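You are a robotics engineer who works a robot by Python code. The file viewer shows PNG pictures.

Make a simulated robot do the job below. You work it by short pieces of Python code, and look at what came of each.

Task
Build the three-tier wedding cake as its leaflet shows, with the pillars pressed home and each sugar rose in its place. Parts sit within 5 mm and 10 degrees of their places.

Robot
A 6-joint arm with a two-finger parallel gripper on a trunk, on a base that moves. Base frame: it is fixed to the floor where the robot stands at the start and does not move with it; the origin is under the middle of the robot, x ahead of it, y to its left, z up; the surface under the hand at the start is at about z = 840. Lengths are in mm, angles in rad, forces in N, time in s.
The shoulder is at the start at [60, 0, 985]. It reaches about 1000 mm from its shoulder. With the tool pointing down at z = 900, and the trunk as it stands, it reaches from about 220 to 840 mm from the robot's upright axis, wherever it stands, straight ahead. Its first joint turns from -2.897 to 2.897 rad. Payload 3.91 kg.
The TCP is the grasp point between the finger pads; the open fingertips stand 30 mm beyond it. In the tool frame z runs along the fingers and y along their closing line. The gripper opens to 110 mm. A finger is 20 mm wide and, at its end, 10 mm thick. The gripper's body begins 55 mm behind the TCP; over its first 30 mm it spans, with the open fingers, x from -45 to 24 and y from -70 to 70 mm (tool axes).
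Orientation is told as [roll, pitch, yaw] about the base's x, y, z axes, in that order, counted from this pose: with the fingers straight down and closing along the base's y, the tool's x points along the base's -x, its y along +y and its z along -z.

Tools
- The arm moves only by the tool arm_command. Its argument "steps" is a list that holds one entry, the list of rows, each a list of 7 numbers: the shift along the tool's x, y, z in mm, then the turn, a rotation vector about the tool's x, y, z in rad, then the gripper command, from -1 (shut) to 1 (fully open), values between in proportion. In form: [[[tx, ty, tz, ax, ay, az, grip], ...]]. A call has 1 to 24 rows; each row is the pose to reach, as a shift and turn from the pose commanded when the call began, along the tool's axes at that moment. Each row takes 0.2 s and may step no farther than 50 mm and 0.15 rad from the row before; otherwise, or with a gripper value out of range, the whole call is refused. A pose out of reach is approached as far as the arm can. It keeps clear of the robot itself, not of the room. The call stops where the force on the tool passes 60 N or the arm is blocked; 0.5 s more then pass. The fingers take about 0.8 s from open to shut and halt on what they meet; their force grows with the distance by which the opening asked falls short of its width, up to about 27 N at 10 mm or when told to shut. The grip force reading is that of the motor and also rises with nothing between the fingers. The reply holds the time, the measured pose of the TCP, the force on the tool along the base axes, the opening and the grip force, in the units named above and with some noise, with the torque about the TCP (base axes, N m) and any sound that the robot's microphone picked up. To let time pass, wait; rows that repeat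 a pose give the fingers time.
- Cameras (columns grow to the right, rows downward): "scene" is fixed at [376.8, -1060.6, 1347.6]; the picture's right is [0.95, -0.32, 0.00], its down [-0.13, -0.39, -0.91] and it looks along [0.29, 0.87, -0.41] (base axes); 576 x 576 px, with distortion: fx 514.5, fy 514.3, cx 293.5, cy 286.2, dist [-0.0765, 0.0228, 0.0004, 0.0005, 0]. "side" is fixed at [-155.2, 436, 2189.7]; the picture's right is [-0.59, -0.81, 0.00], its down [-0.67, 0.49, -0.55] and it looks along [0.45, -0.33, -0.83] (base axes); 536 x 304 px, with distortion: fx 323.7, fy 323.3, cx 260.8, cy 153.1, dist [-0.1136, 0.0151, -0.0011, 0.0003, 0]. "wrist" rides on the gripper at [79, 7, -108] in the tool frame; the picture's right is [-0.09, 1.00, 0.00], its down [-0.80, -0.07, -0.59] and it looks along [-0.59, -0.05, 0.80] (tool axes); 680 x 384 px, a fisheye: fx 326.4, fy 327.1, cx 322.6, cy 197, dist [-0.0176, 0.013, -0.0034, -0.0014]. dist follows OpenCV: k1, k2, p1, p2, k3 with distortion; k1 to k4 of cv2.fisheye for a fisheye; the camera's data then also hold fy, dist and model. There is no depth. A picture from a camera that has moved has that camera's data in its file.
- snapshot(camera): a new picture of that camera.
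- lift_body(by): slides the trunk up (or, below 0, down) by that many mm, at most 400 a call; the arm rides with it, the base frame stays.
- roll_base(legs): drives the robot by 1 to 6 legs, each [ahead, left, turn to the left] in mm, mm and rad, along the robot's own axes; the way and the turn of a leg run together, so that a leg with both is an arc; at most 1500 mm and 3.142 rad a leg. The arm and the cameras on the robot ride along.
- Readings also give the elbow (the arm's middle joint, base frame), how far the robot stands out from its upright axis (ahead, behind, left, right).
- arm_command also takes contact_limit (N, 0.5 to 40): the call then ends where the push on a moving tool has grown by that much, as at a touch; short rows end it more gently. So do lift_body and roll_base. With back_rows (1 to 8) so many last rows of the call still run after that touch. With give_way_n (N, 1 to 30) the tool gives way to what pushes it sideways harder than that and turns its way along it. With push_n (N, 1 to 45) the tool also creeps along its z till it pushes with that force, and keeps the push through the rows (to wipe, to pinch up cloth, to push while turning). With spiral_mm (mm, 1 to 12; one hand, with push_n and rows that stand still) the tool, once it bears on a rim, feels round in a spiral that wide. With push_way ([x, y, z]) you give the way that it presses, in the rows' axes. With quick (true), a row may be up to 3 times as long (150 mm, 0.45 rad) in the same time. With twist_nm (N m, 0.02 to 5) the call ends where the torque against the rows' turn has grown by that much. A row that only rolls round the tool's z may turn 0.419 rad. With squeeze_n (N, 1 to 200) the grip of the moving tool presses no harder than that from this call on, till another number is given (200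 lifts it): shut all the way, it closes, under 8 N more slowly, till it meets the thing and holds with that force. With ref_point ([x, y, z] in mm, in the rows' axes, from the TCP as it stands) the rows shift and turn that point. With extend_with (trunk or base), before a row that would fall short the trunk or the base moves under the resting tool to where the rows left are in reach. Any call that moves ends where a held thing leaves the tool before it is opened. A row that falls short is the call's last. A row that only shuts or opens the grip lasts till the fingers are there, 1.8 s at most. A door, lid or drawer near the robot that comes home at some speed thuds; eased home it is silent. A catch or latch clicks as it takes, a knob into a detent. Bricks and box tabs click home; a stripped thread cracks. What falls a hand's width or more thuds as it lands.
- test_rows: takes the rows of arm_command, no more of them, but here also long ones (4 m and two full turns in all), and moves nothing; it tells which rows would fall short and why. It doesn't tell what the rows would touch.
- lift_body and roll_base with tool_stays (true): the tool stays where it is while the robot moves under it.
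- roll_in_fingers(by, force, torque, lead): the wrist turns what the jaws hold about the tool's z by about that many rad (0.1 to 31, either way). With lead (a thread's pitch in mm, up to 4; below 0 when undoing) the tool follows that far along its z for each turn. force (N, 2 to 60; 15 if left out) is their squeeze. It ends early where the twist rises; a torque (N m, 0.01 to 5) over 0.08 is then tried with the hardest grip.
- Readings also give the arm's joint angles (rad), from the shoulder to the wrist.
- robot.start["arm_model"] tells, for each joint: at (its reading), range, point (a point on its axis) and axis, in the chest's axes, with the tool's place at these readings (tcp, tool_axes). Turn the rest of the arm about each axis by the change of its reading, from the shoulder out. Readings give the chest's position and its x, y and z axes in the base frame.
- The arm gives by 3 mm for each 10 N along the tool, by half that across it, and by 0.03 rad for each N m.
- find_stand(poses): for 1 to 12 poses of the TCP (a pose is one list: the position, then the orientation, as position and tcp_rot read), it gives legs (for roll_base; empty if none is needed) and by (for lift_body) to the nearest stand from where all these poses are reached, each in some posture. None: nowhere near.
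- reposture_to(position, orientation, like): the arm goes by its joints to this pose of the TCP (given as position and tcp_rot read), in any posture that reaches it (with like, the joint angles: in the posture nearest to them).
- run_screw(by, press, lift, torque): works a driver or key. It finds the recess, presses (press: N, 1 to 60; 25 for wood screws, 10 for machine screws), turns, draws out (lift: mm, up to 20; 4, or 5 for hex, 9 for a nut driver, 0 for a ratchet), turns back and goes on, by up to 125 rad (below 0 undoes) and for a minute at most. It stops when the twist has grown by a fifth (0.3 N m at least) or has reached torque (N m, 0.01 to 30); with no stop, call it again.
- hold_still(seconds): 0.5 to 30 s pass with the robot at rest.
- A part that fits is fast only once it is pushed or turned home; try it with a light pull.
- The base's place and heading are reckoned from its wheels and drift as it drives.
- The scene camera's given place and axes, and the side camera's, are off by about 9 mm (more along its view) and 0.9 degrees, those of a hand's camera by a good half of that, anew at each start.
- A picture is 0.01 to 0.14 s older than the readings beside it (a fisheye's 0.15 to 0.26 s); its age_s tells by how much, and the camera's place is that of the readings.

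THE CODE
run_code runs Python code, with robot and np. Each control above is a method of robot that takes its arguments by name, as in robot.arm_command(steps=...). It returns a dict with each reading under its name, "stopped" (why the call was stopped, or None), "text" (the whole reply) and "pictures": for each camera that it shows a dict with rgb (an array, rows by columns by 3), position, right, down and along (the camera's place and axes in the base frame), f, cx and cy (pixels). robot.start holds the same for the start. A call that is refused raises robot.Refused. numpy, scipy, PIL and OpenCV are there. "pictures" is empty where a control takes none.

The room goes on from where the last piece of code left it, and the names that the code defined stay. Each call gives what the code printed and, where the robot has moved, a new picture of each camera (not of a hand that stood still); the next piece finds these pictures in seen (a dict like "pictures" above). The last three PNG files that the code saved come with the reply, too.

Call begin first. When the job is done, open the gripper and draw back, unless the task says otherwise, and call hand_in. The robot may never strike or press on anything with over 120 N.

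Request:
begin()

```text
The code runs in /workdir/runs/start0.
clock: 0.0
position: [436.8, 20.8, 1185.9]
tcp_rot: [0.0, -0.002, 0.0]
force: [-0.4, 0.1, 0.7]
wrist_torque: [0.02, 0.02, 0.01]
gripper_width: 110.0
grip_force: 0.0
joint angles: [-0.229, 0.14, 0.0, 1.368, 0.0, 1.635, 0.229]
elbow: [68.9, 3.2, 1418.2]
trunk travel left (down, up): [-400.0, 140.0]
robot x, y, heading: [-0.4, -4.4, 0.001]
stands out: [483.0, 280.0, 280.0, 280.0]
chest position: [0.8, 0.4, 984.8]
chest axes: [[1.0, 0.0, -0.0004], [0.0, 1.0, -0.0001], [0.0004, 0.0001, 1.0]]
at 0 s; pictures: scene, wrist, side
```

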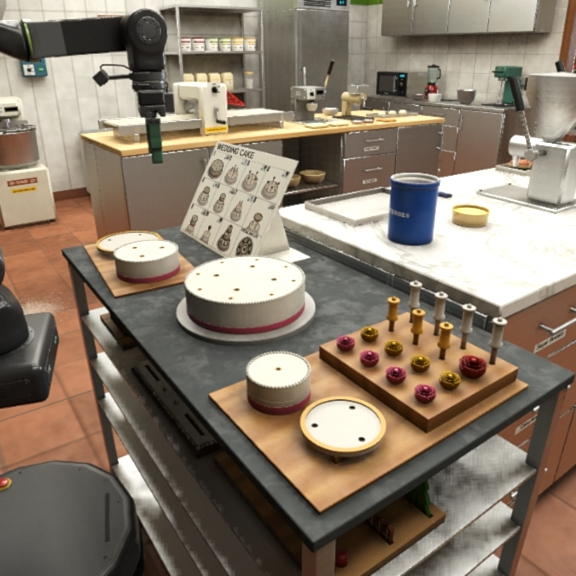

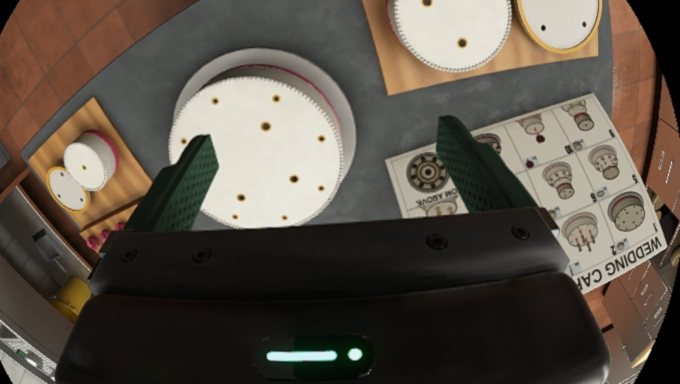

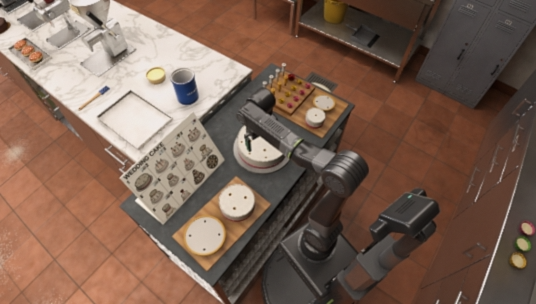

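```python
import numpy as np, cv2
from PIL import Image
print(robot.start.keys())
for k,v in robot.start.items():
    if k not in('pictures','text'): print(k, v)
for c,p in robot.start['pictures'].items():
    print(c, {k:(v if k!='rgb' else v.shape) for k,v in p.items()})
def up(img,box,s,name):
    x0,y0,x1,y1=box
    im=cv2.resize(np.ascontiguousarray(img[y0:y1,x0:x1]),None,fx=s,fy=s,interpolation=cv2.INTER_CUBIC)
    Image.fromarray(im).save(name)
P=robot.start['pictures']
up(P['scene']['rgb'],(170,130,320,270),7,'a.png')
up(P['scene']['rgb'],(200,260,540,510),3,'b.png')
up(P['scene']['rgb'],(60,210,330,350),4,'c.png')
```

```text
dict_keys(['stopped', 'text', 'clock', 'position', 'tcp_rot', 'force', 'wrist_torque', 'gripper_width', 'grip_force', 'joint angles', 'elbow', 'trunk travel left (down, up)', 'robot x, y, heading', 'stands out', 'chest position', 'chest axes', 'pictures', 'arm_model'])
stopped None
clock 0.0
position [436.8, 20.8, 1185.9]
tcp_rot [0.0, -0.002, 0.0]
force [-0.4, 0.1, 0.7]
wrist_torque [0.02, 0.02, 0.01]
gripper_width 110.0
grip_force 0.0
joint angles [-0.229, 0.14, 0.0, 1.368, 0.0, 1.635, 0.229]
elbow [68.9, 3.2, 1418.2]
trunk travel left (down, up) [-400.0, 140.0]
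robot x, y, heading [-0.4, -4.4, 0.001]
stands out [483.0, 280.0, 280.0, 280.0]
chest position [0.8, 0.4, 984.8]
chest axes [[1.0, 0.0, -0.0004], [0.0, 1.0, -0.0001], [0.0004, 0.0001, 1.0]]
arm_model {'at': [-0.22846, 0.13875, 0.0, 1.36816, 0.0, 1.63468, 0.22846], 'range': [[-2.86234, 2.86234], [-1.46608, 2.05949], [0.0, 0.0], [0.03491, 2.6529], [-2.86234, 2.86234], [-2.00713, 2.00713], [-3.00197, 3.00197]], 'point': [[59.7, -0.1, -179.9], [59.6, -0.1, 0.1], [77.0, 3.9, 127.9], [69.2, 2.1, 432.9], [184.3, 28.9, 390.4], [437.0, 20.8, 406.2], [437.0, 20.8, 336.2]], 'axis': [[0.0004, 0.0001, -1.0], [-0.2266, 0.974, 0.0], [0.0, 0.0, 0.0], [-0.2266, 0.974, 0.0], [0.972, 0.2261, 0.0643], [-0.2266, 0.974, 0.0], [0.0004, 0.0001, -1.0]], 'slides': [False, False, False, False, False, False, False], 'tcp': [437.0, 20.8, 201.2], 'tool_axes': [[-1.0, 0.0, -0.0004], [0.0, 1.0, 0.0001], [0.0004, 0.0001, -1.0]]}
scene {'position': array([  376.8, -1060.6,  1347.6]), 'right': array([ 0.9485, -0.3167,  0.    ]), 'down': array([-0.1297, -0.3885, -0.9123]), 'along': array([ 0.2889,  0.8653, -0.4096]), 'f': 514.5, 'cx': 293.5, 'cy': 286.2, 'fy': 514.3, 'dist': array([-0.0765,  0.0228,  0.0004,  0.0005,  0.    ]), 'model': 'radial', 'age_s': 0.039, 'rgb': (576, 576, 3)}
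wrist {'position': array([ 359.7,   26.6, 1294. ]), 'right': array([0.0881, 0.9961, 0.0017]), 'down': array([ 0.8009, -0.0719,  0.5944]), 'along': array([ 0.5923, -0.051 , -0.8041]), 'f': 326.4, 'cx': 322.6, 'cy': 197.0, 'fy': 327.1, 'dist': array([-0.0176,  0.013 , -0.0034, -0.0014]), 'model': 'fisheye', 'age_s': 0.185, 'rgb': (384, 680, 3)}
side {'position': array([-155.2,  436. , 2189.7]), 'right': array([-0.5875, -0.8092,  0.    ]), 'down': array([-0.6738,  0.4892, -0.5538]), 'along': array([ 0.4482, -0.3254, -0.8326]), 'f': 323.7, 'cx': 260.8, 'cy': 153.1, 'fy': 323.3, 'dist': array([-0.1136,  0.0151, -0.0011,  0.0003,  0.    ]), 'model': 'radial', 'age_s': 0.029, 'rgb': (304, 536, 3)}
at 0 s; pictures: a.png, b.png, c.png
```

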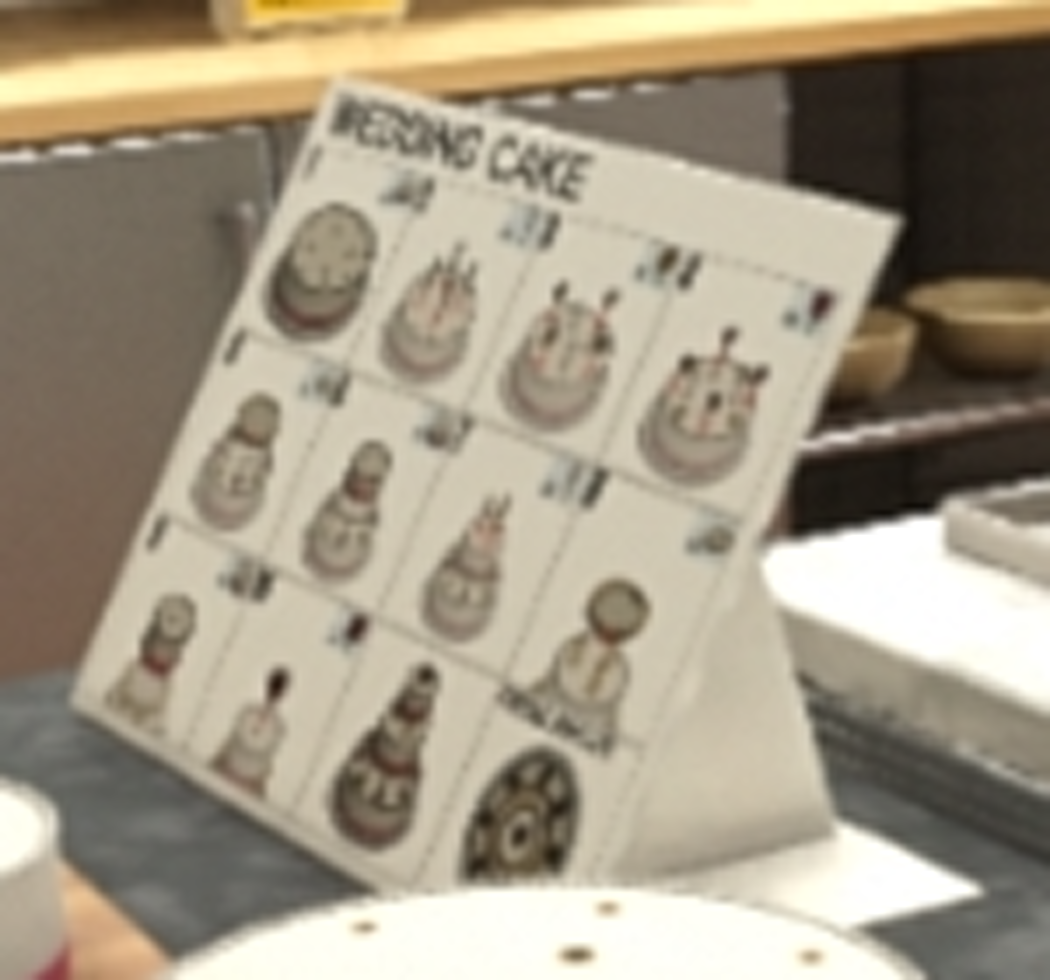

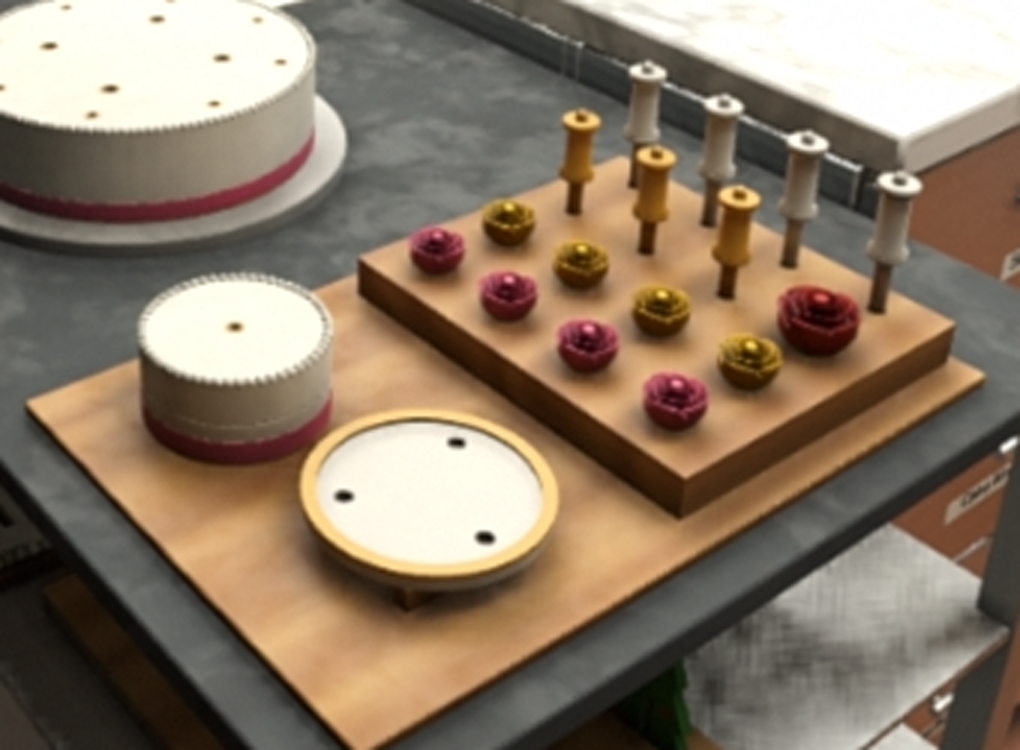

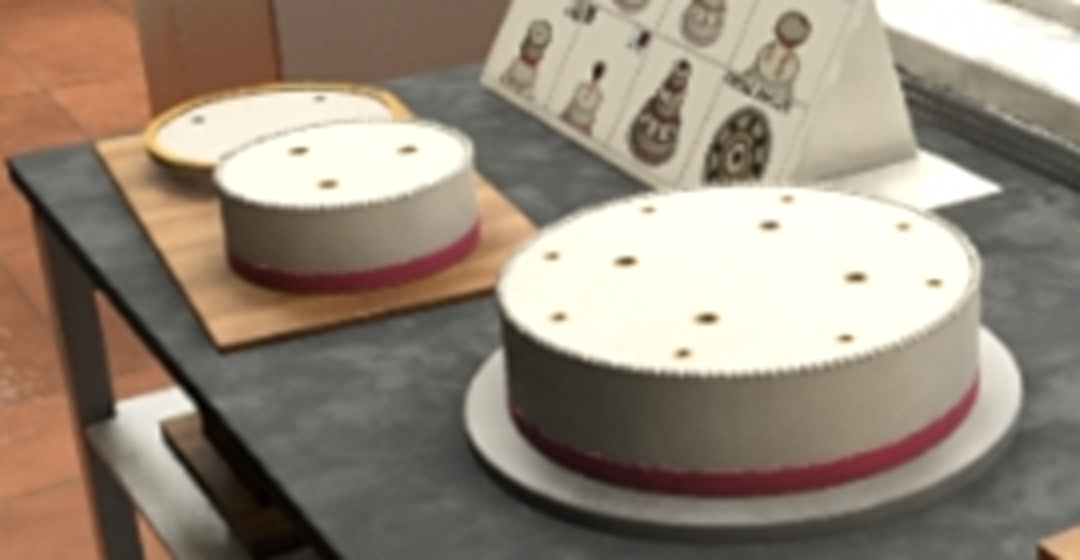

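```python
from scipy.spatial.transform import Rotation as Rot
R0=np.diag([-1.,1,-1])
def Rof(rpy): return Rot.from_euler('xyz',rpy).as_matrix()@R0
def rpyof(R): return Rot.from_matrix(R@R0.T).as_euler('xyz')
def camR(p): return np.stack([p['right'],p['down'],p['along']],1).astype(float)
def K_(p): return np.array([[p['f'],0,p['cx']],[0,p['fy'],p['cy']],[0,0,1.]])
def rayc(p,uv):
    uv=np.asarray(uv,float).reshape(-1,2)
    if p['model']=='fisheye':
        x=(uv[:,0]-p['cx'])/p['f']; y=(uv[:,1]-p['cy'])/p['fy']
        td=np.hypot(x,y); t=td.copy(); k=p['dist']
        for _ in range(20):
            f=t*(1+k[0]*t**2+k[1]*t**4+k[2]*t**6+k[3]*t**8)-td
            df=1+3*k[0]*t**2+5*k[1]*t**4+7*k[2]*t**6+9*k[3]*t**8
            t=t-f/df
        s=np.sin(t)/np.maximum(td,1e-9)
        return np.stack([x*s,y*s,np.cos(t)],1)
    n=cv2.undistortPoints(uv.reshape(-1,1,2),K_(p),np.asarray(p['dist'],float)).reshape(-1,2)
    d=np.c_[n,np.ones(len(n))]
    return d/np.linalg.norm(d,axis=1,keepdims=True)
def ray(p,uv): return rayc(p,uv)@camR(p).T
def projc(p,Xc):
    Xc=np.asarray(Xc,float).reshape(-1,3)
    if p['model']=='fisheye':
        r=np.hypot(Xc[:,0],Xc[:,1]); t=np.arctan2(r,Xc[:,2]); k=p['dist']
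        td=t*(1+k[0]*t**2+k[1]*t**4+k[2]*t**6+k[3]*t**8)
        s=td/np.maximum(r,1e-9)
        return np.stack([p['cx']+p['f']*Xc[:,0]*s,p['cy']+p['fy']*Xc[:,1]*s],1)
    x=Xc[:,0]/Xc[:,2]; y=Xc[:,1]/Xc[:,2]; r2=x*x+y*y; k1,k2,p1,p2,k3=p['dist']
    c=1+k1*r2+k2*r2**2+k3*r2**3
    xd=x*c+2*p1*x*y+p2*(r2+2*x*x); yd=y*c+p1*(r2+2*y*y)+2*p2*x*y
    return np.stack([p['cx']+p['f']*xd,p['cy']+p['fy']*yd],1)
def proj(p,X):
    return projc(p,(np.asarray(X,float).reshape(-1,3)-p['position'])@camR(p))
def onz(p,uv,z):
    d=ray(p,uv); o=np.asarray(p['position'],float)
    return o+d*((z-o[2])/d[:,2])[:,None]
def tri(obs):
    A=np.zeros((3,3)); b=np.zeros(3)
    for p,uv in obs:
        d=ray(p,uv)[0]; M=np.eye(3)-np.outer(d,d); A+=M; b+=M@p['position']
    X=np.linalg.solve(A,b)
    return X,[np.round(proj(p,X)[0]-uv,1) for p,uv in obs]
np.set_printoptions(precision=3,suppress=True,linewidth=160)
S,W,D=P['scene'],P['wrist'],P['side']
print('leaflet TL',tri([(S,(218,141)),(W,(667,258)),(D,(121,177))]))
print('leaflet TR',tri([(S,(299,161)),(D,(194,113))]))
print('leaflet BL',tri([(S,(180,230)),(W,(593,93)),(D,(163,223))]))
print('leaflet BR',tri([(W,(386,159)),(D,(225,160))]))
print('cake',onz(S,[(245,279)],910), onz(W,[(255,153)],910))
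print('mid',onz(S,[(146,251)],900),onz(W,[(450,10)],900))
print('bigplate',onz(S,[(128,242)],870))
print('top',onz(S,[(278,369)],900))
print('small plate',onz(S,[(343,425)],870))
print('roses',onz(S,[(345,343),(425,393),(370,333),(450,380),(473,366)],890))
print('pillars',onz(S,[(391,330),(442,358),(411,322),(493,363)],875))
print('table',onz(S,[(62,250),(310,547),(575,377)],840))
```

```text
leaflet TL (array([ 654.549,  524.316, 1117.765]), [array([-3.2, -0.7]), array([-4.9,  1.4]), array([-1.2, -0.5])])
leaflet TR (array([ 780.038,  124.877, 1111.218]), [array([-2.6,  2.4]), array([-0.7, -1.8])])
leaflet BL (array([510.545, 482.143, 861.985]), [array([-4.2, -0.3]), array([-3.7,  7.3]), array([-0.4,  0.8])])
leaflet BR (array([593.63 ,  95.235, 909.552]), [array([0.4, 4.6]), array([0.7, 1.1])])
cake [[598.713 -67.408 910.   ]] [[560.571 -82.573 910.   ]]
mid [[407.77  209.189 900.   ]] [[385.931 178.602 900.   ]]
bigplate [[365.674 387.235 870.   ]]
top [[ 569.214 -407.634  900.   ]]
small plate [[ 627.83  -530.703  870.   ]]
roses [[ 708.128 -351.935  890.   ]
 [ 762.415 -525.291  890.   ]
 [ 765.317 -333.782  890.   ]
 [ 817.484 -508.546  890.   ]
 [ 876.058 -486.905  890.   ]]
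pillars [[ 820.877 -312.287  875.   ]
 [ 856.9   -429.186  875.   ]
 [ 873.326 -296.252  875.   ]
 [ 930.647 -471.615  875.   ]]
table [[ 176.911  469.771  840.   ]
 [ 522.47  -683.51   840.   ]
 [1080.754 -514.551  840.   ]]
at 0 s; pictures: none, as the robot has not moved
```

```python
import time
ST={'r':robot.start}
def upd(r):
    if 'position' in r: ST['r']=r
    return r
def cur():
    r=ST['r']; return np.array(r['position'],float),Rof(r['tcp_rot'])
def show(r=None):
    r=r or ST['r']
    print('t',r.get('clock'),'pos',r.get('position'),'rot',r.get('tcp_rot'),'F',r.get('force'),'T',r.get('wrist_torque'),'w',r.get('gripper_width'),'gf',r.get('grip_force'),'stop',r.get('stopped'))
G={'g':1.0}
def gw(w): return float(np.clip(w/55.-1,-1,1))
def mkrows(p0,Ra,p1,Rb,g,step=40,astep=0.12,n=None):
    d=Ra.T@(np.asarray(p1,float)-p0); rv=Rot.from_matrix(Ra.T@Rb).as_rotvec()
    if n is None: n=max(1,int(np.ceil(max(np.linalg.norm(d)/step,np.linalg.norm(rv)/astep))))
    return [[*map(float,d*(i+1)/n),*map(float,rv*(i+1)/n),float(g)] for i in range(n)]
def move(p1,rpy=None,g=None,step=40,astep=0.12,R=None,**kw):
    if g is not None: G['g']=g
    for it in range(6):
        p0,Ra=cur()
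        Rb=R if R is not None else (Ra if rpy is None else Rof(rpy))
        rows=mkrows(p0,Ra,p1,Rb,G['g'],step,astep)
        more=len(rows)>24
        r=upd(robot.arm_command(steps=[rows[:24]],**kw))
        if r['stopped'] or not more: break
    if r['stopped']: print('STOPPED',r['stopped'])
    return r
def test(p1,rpy):
    p0,Ra=cur(); rows=mkrows(p0,Ra,p1,Rof(rpy),G['g'],100,0.3)
    return robot.test_rows(steps=[rows])['text']
def snap(c='wrist'):
    r=robot.snapshot(camera=c); return r['pictures'][c]
CAMT=np.array([79,7,-108.])
rpy=[0,-0.7,0.3]
Rl=Rof(rpy); cam=np.array([645,303,985])+290*np.array([-0.82,-0.26,0.5])
pt=cam-Rl@CAMT
print(pt,Rl[:,2]); print(test(pt,rpy))
```

```text
[ 533.461  259.33  1098.29 ] [ 0.615  0.19  -0.765]
every row is in reach
at 0 s; pictures: scene, wrist, side
```

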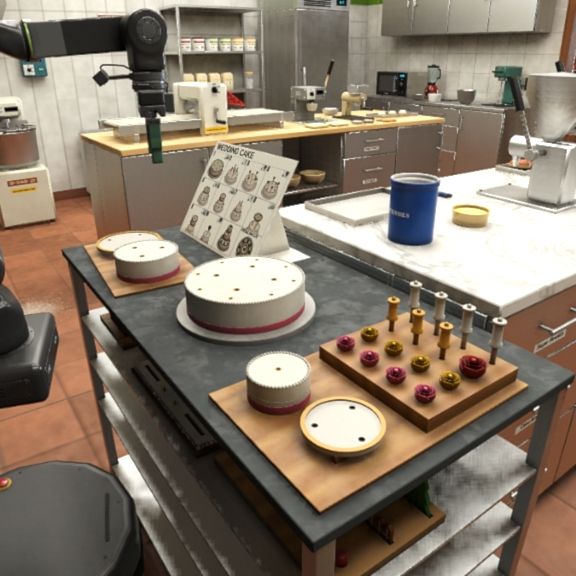

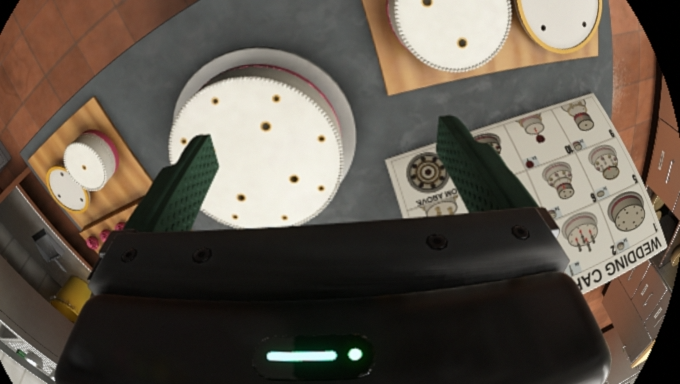

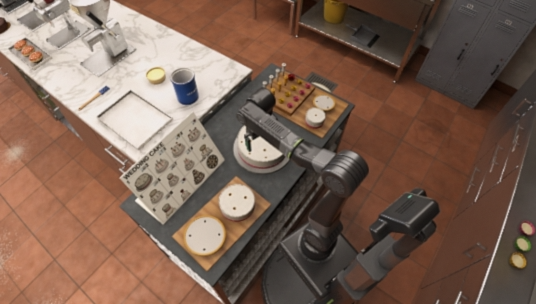

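```python
r=move(pt,rpy); show()
def rectify(p,name,s=3,size=None,look=None,upv=(0,0,1),f=None):
    # pinhole view from the same place
    f=f or 326*s; w,h=size or (1200,900)
    z=np.array(look,float); z/=np.linalg.norm(z)
    x=np.cross(z,upv); x/=np.linalg.norm(x); y=np.cross(z,x)
    u,v=np.meshgrid(np.arange(w)-w/2,np.arange(h)-h/2)
    d=u[...,None]*x+v[...,None]*y+f*z
    uv=projc(p,d.reshape(-1,3)@camR(p)).reshape(h,w,2).astype(np.float32)
    im=cv2.remap(p['rgb'],uv[...,0],uv[...,1],cv2.INTER_CUBIC)
    Image.fromarray(im).save(name); return im
L1=snap()
rectify(L1,'a.png',f=750,size=(1300,950),look=(0.82,0.26,-0.5));
```

```text
t 2.5 pos [534.9, 259.2, 1099.3] rot [0.0, -0.696, 0.302] F [0.2, 0.1, 0.2] T [0.03, 0.01, 0.0] w 110.0 gf 0.0 stop None
at 2 s; pictures: scene, wrist, side, a.png
```

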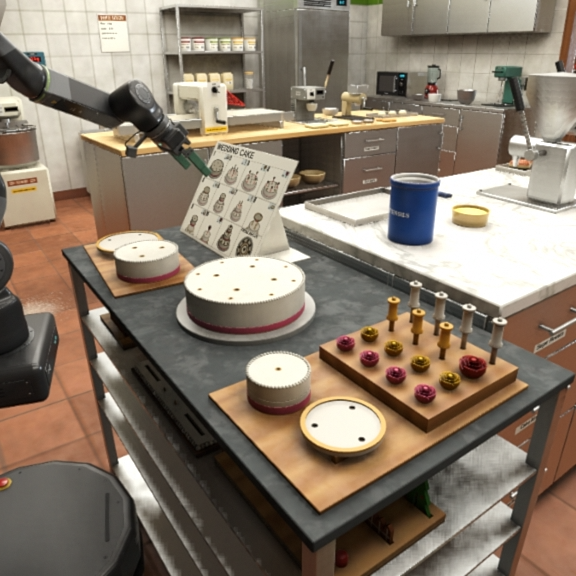

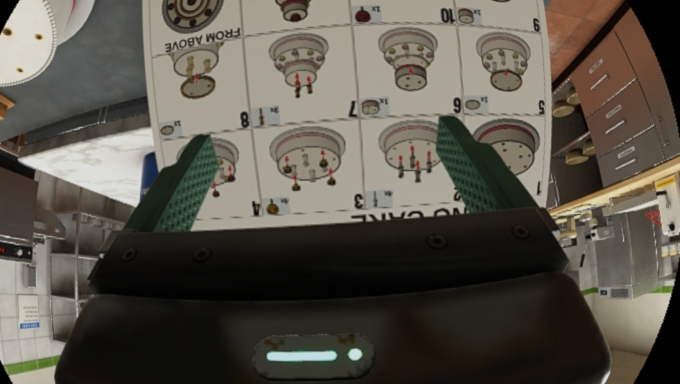

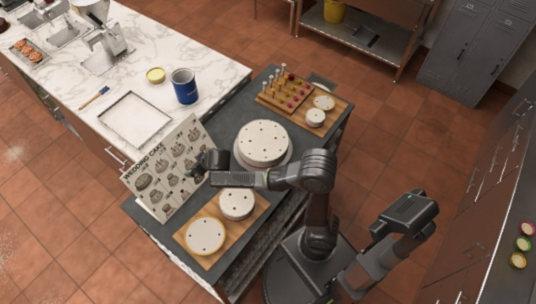

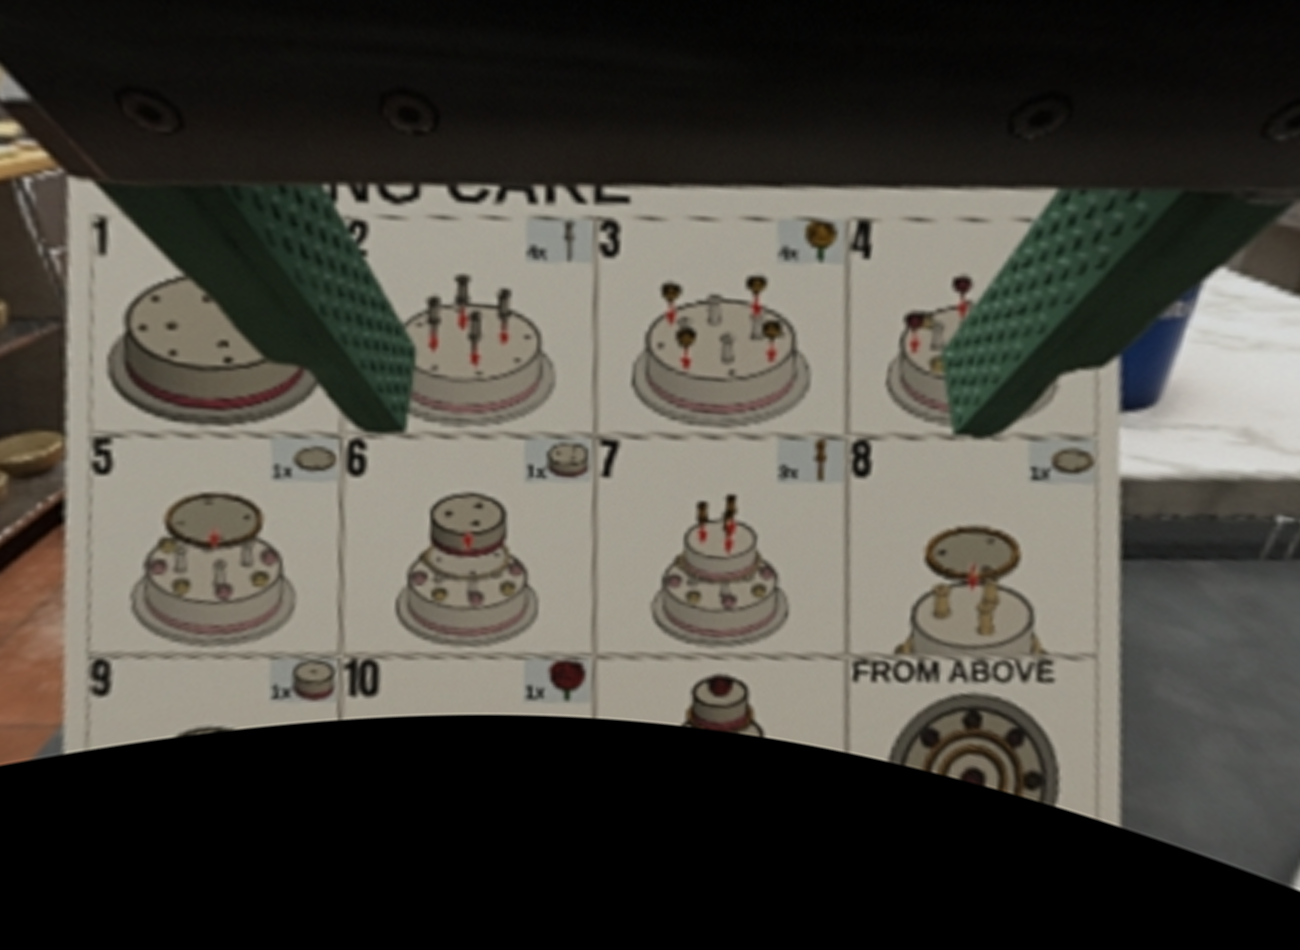

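```python
nL=np.array([-0.82,-0.26,0.5]); nL/=np.linalg.norm(nL); uL=np.array([0.3,-0.954,0]); vL=np.cross(nL,uL)
print(vL)
cL=np.array([645,303,985.])
def viewL(u,v,dist,name,pitch=-0.7):
    rpy=[0,pitch,0.3]; Rl=Rof(rpy)
    cam=cL+u*uL+v*vL+dist*nL
    pt=cam-Rl@CAMT
    print('tip clearance',(pt+30*Rl[:,2]-cL)@nL, pt)
    move(pt,rpy); p=snap()
    rectify(p,name,f=1000,size=(1500,800),look=-nL); return p
L2=viewL(75,75,225,'a.png')
L3=viewL(-75,75,225,'b.png')
L4=viewL(75,-70,225,'c.png')
show()
```

```text
[0.479 0.151 0.865]
tip clearance 68.63345006658834 [ 644.286  215.692 1131.203]
tip clearance 68.32590849511902 [ 599.286  358.792 1131.203]
tip clearance 68.63345006658832 [ 574.773  193.832 1005.834]
t 7.8 pos [575.4, 196.2, 1009.0] rot [0.008, -0.703, 0.299] F [0.1, 0.3, 1.1] T [0.0, 0.01, 0.02] w 110.0 gf 0.0 stop None
at 8 s; pictures: scene, wrist, side, a.png, b.png, c.png
```

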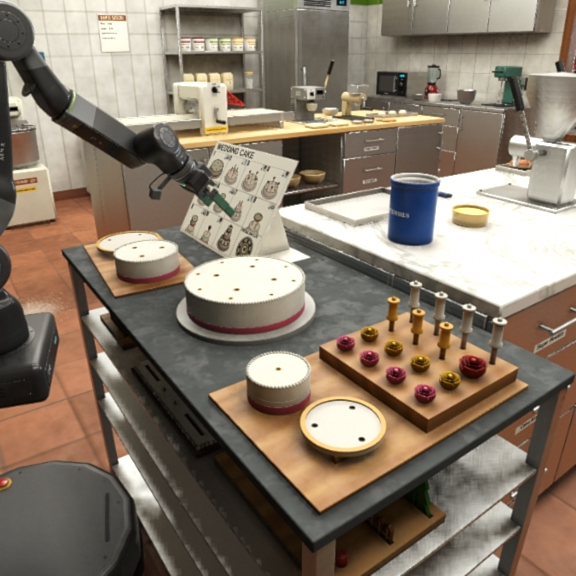

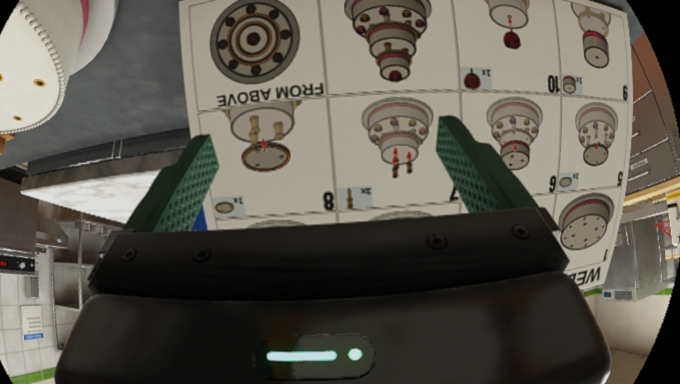

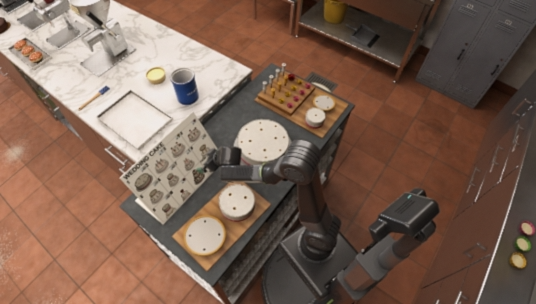

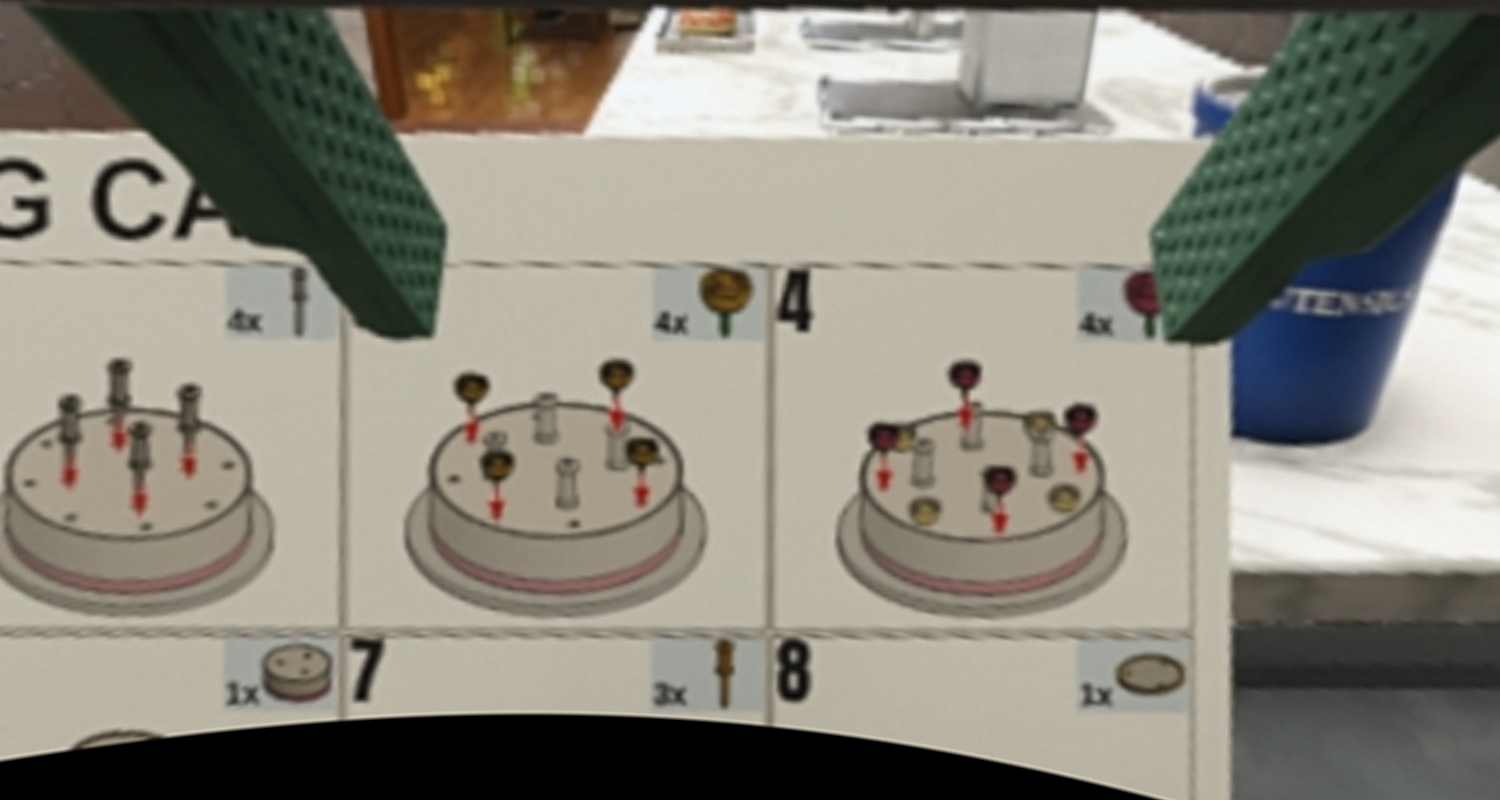

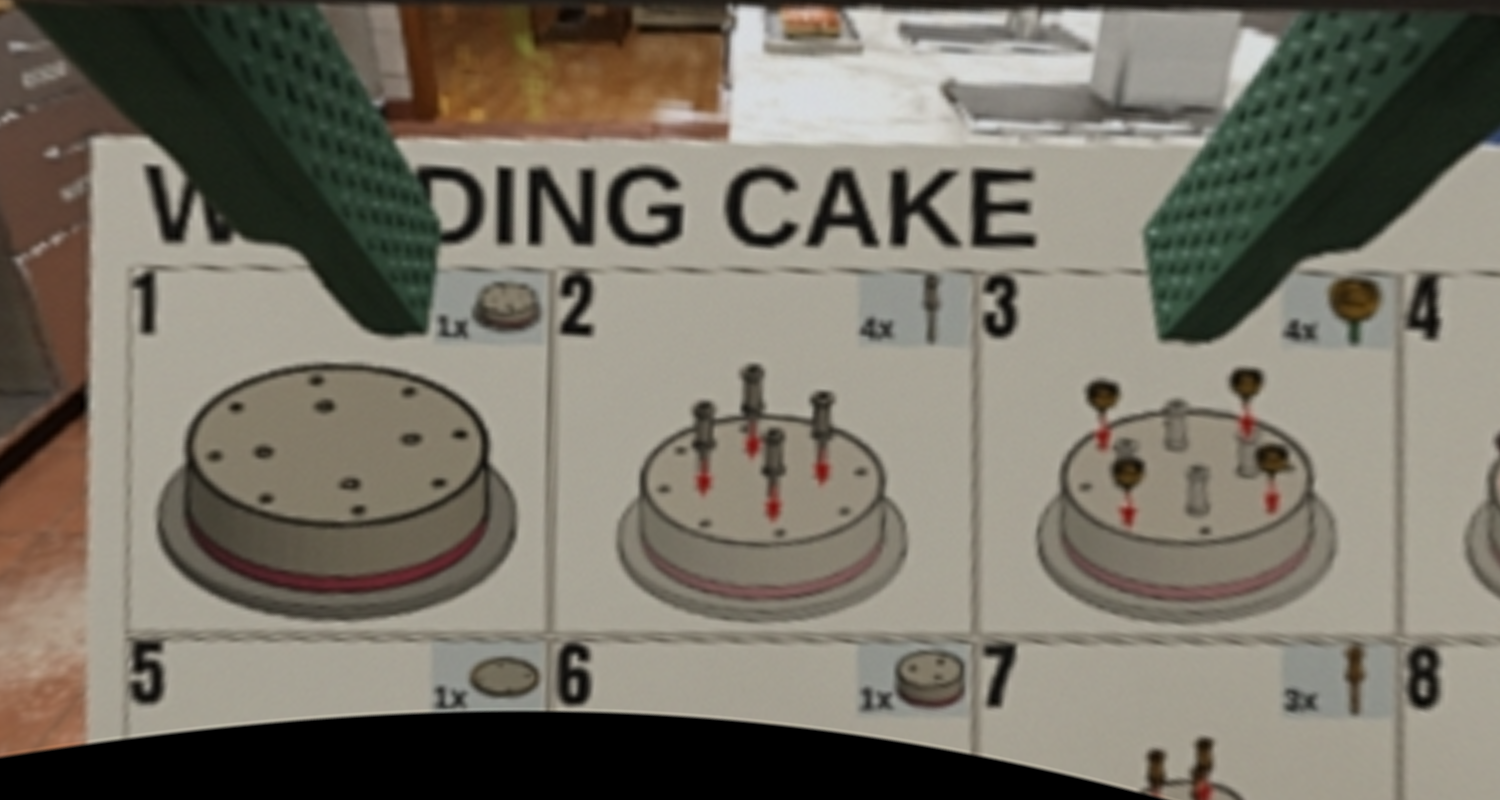

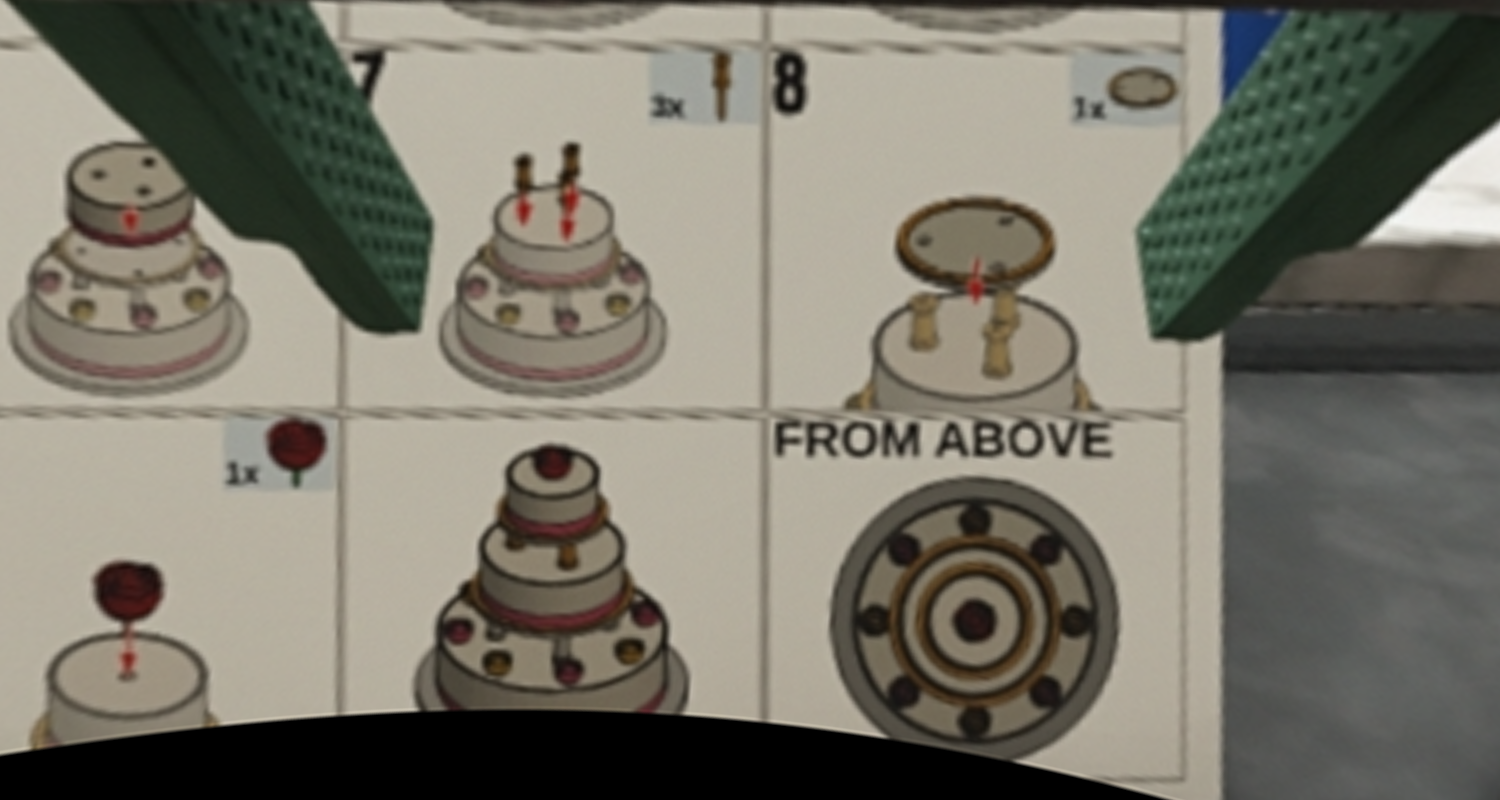

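```python
L5=viewL(-75,-40,235,'a.png',pitch=-0.6)
L6=viewL(110,-70,225,'b.png',pitch=-0.55)
im=rectify(L6,'b.png',f=1500,size=(1500,1100),look=-nL-0.3*vL)
im=np.clip((im/255.)**0.6*255,0,255).astype(np.uint8); Image.fromarray(im).save('b.png')
rectify(L5,'a.png',f=1100,size=(1500,1000),look=-nL-0.2*vL);
show()
```

```text
tip clearance 76.33402931894382 [ 532.269  337.714 1023.978]
tip clearance 66.3108495178989 [579.351 158.61  986.763]
t 10.6 pos [581.7, 155.7, 979.9] rot [0.009, -0.546, 0.301] F [0.5, -0.2, -0.5] T [0.0, 0.01, -0.01] w 110.0 gf 0.1 stop None
at 11 s; pictures: scene, wrist, side, b.png, a.png
```

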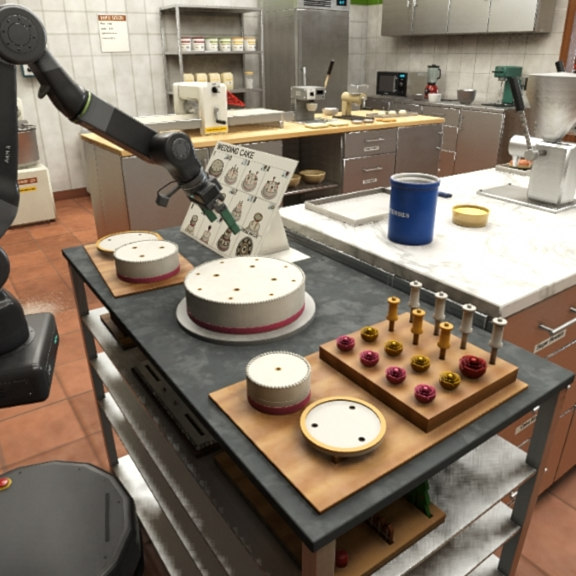

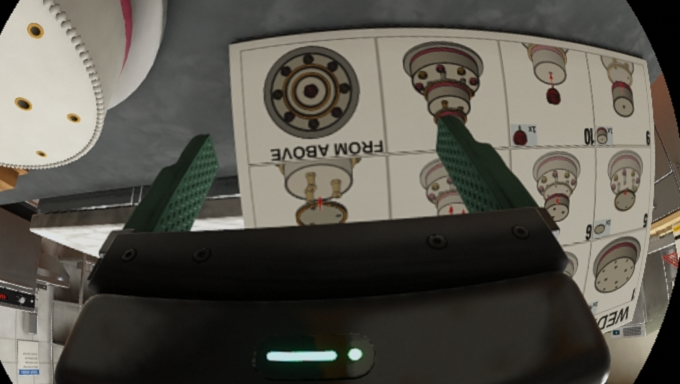

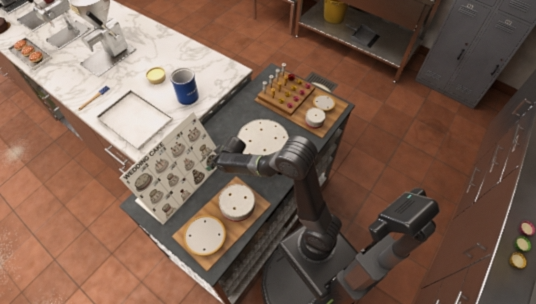

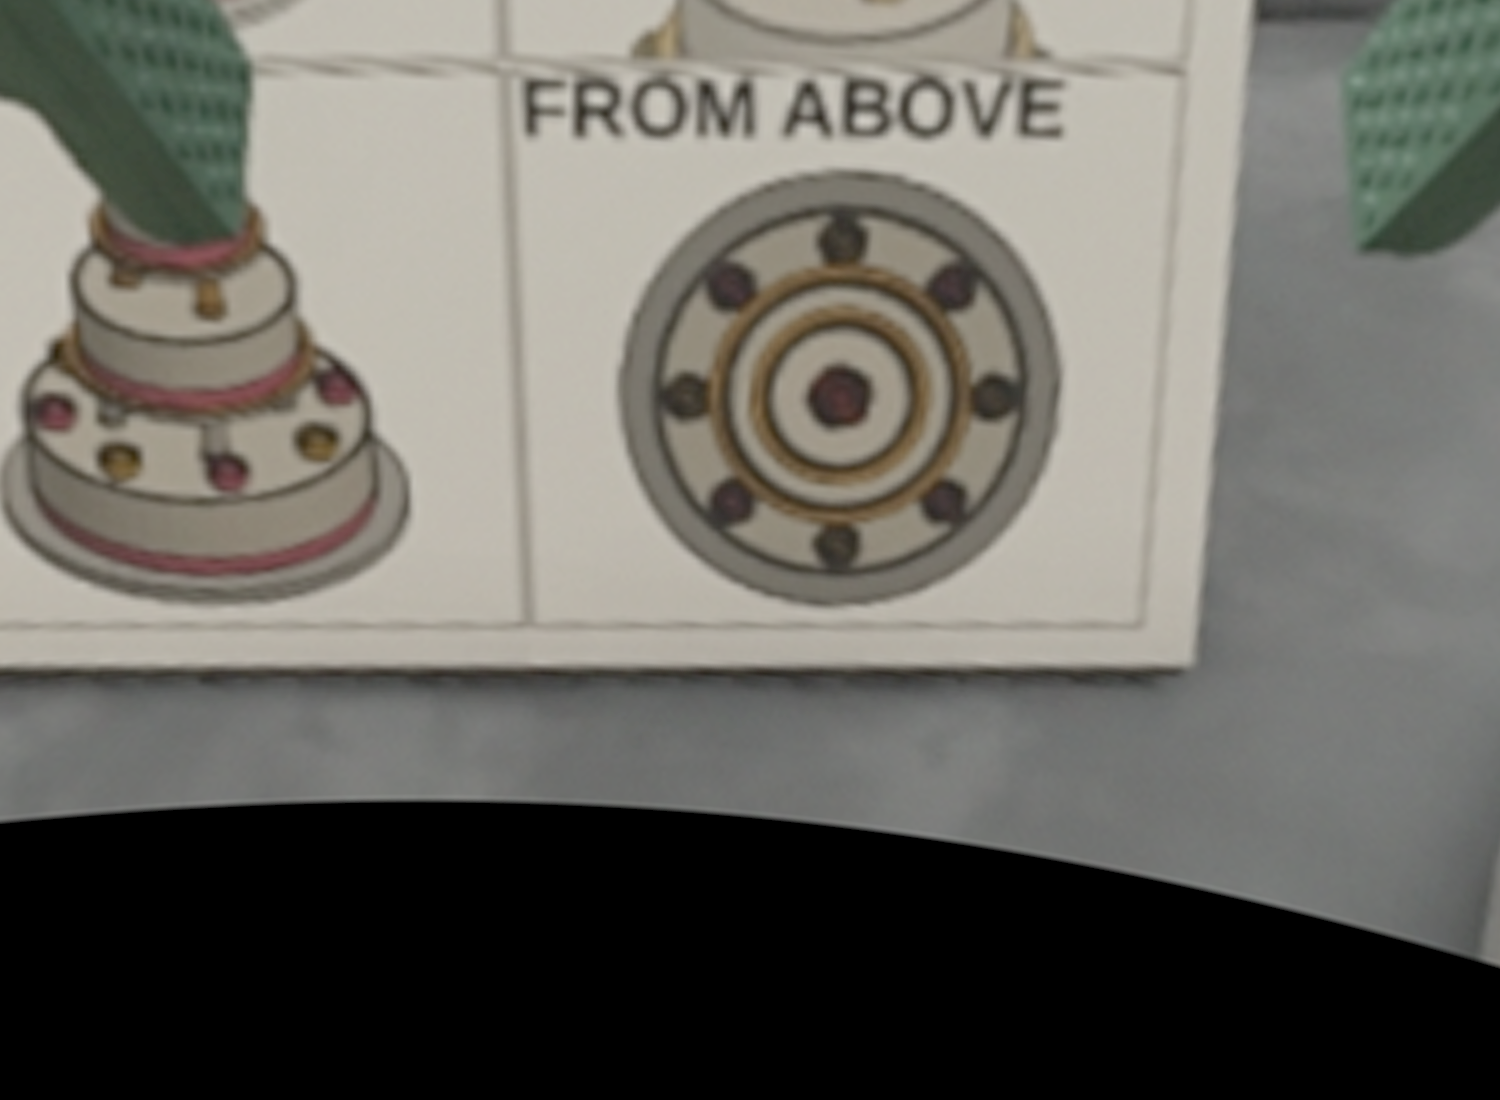

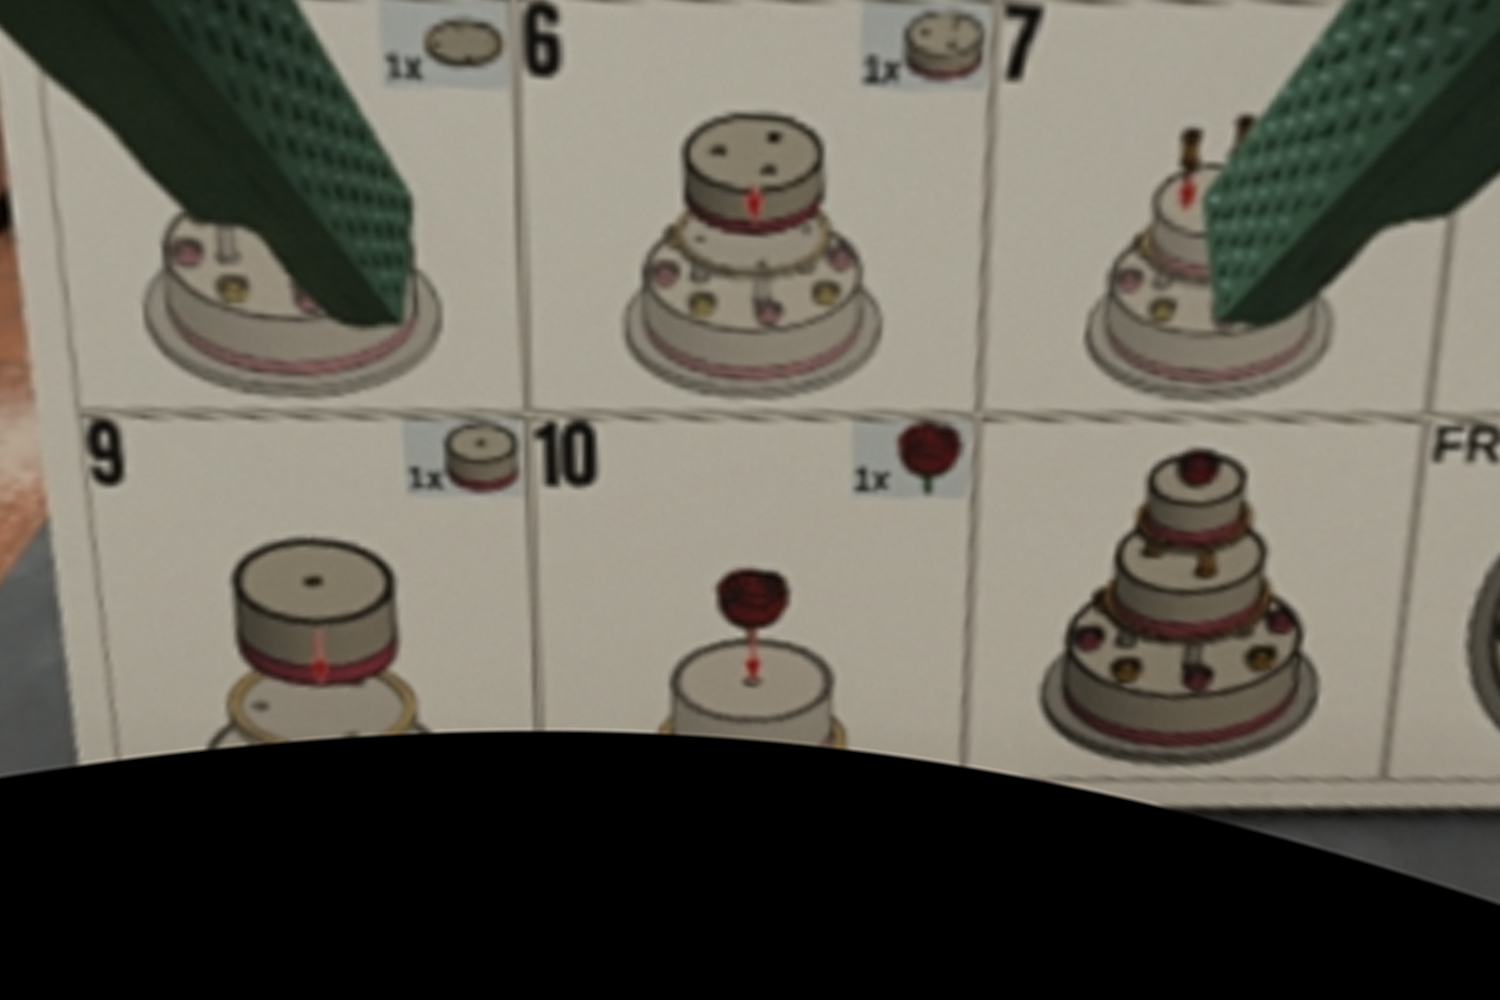

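```python
def move(p1,rpy=None,g=None,step=40,astep=0.12,R=None,settle=2,fix=0.0,**kw):
    if g is not None: G['g']=g
    p1=np.asarray(p1,float)
    p0,Ra=cur()
    Rb=R if R is not None else (Ra if rpy is None else Rof(rpy))
    for it in range(8):
        p0,Ra=cur()
        rows=mkrows(p0,Ra,p1,Rb,G['g'],step,astep)
        more=len(rows)>24-settle
        rows=rows[:24-settle]; rows+= [rows[-1]]*settle
        r=upd(robot.arm_command(steps=[rows],**kw))
        if r['stopped'] or not more: break
    if r['stopped']: print('STOPPED',r['stopped']); return r
    if fix:
        for it in range(3):
            p0,Ra=cur()
            if np.linalg.norm(p0-p1)<fix and Rot.from_matrix(Ra.T@Rb).magnitude()<0.004: break
            rows=mkrows(p0,Ra,p1,Rb,G['g'],step,astep); rows+=[rows[-1]]*2
            r=upd(robot.arm_command(steps=[rows],**kw))
            if r['stopped']: print('STOPPED',r['stopped']); break
    return r
def hold(s=0.5):
    return upd(robot.hold_still(seconds=s))
def look():
    r=hold(0.5); p=dict(snap()); p['tcp']=np.array(r['position'],float); p['R']=Rof(r['tcp_rot']); p['w']=r['gripper_width']; return p
hold(); show()
move([500,100,1080],[0,-0.3,0.3]); show()
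move([560,-80,1080],[0,0,0]); show()
for i in range(4): hold(); show()
V=[look()]
r=robot.snapshot(camera='wrist'); print(r.keys(), r['text'])
p=V[0]; print(p['R'].T@(p['position']-p['tcp']), p['R'].T@camR(p))
```

```text
t 11.1 pos [581.5, 155.9, 980.0] rot [0.006, -0.546, 0.304] F [-0.3, 0.8, -0.1] T [-0.02, 0.01, 0.02] w 110.0 gf 0.1 stop None
t 12.5 pos [494.1, 100.3, 1083.2] rot [0.001, -0.297, 0.295] F [0.3, -0.1, 0.6] T [-0.01, -0.07, 0.03] w 110.0 gf 0.0 stop None
t 14.8 pos [562.8, -83.0, 1078.4] rot [0.001, -0.002, -0.005] F [0.5, -0.9, 0.0] T [0.0, -0.02, 0.02] w 110.0 gf 0.0 stop None
t 15.3 pos [562.9, -82.9, 1078.5] rot [0.001, -0.002, -0.005] F [0.4, -0.8, -0.3] T [0.04, 0.01, 0.0] w 110.0 gf 0.0 stop None
t 15.8 pos [562.9, -82.9, 1078.5] rot [0.001, -0.002, -0.005] F [0.2, -0.3, -0.5] T [-0.03, -0.03, -0.05] w 110.0 gf 0.1 stop None
t 16.3 pos [562.9, -82.9, 1078.5] rot [0.001, -0.002, -0.005] F [-0.5, 0.3, -0.8] T [0.02, 0.0, 0.0] w 110.0 gf 0.0 stop None
t 16.8 pos [562.9, -82.9, 1078.5] rot [0.001, -0.002, -0.005] F [0.2, -0.9, -0.7] T [0.01, -0.01, -0.02] w 110.0 gf 0.0 stop None
dict_keys(['stopped', 'text', 'taken', 'pictures']) taken
[  78.409    4.414 -107.053] [[-0.088 -0.801 -0.591]
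 [ 0.996 -0.071 -0.052]
 [-0.    -0.594  0.805]]
at 17 s; pictures: scene, wrist, side
```

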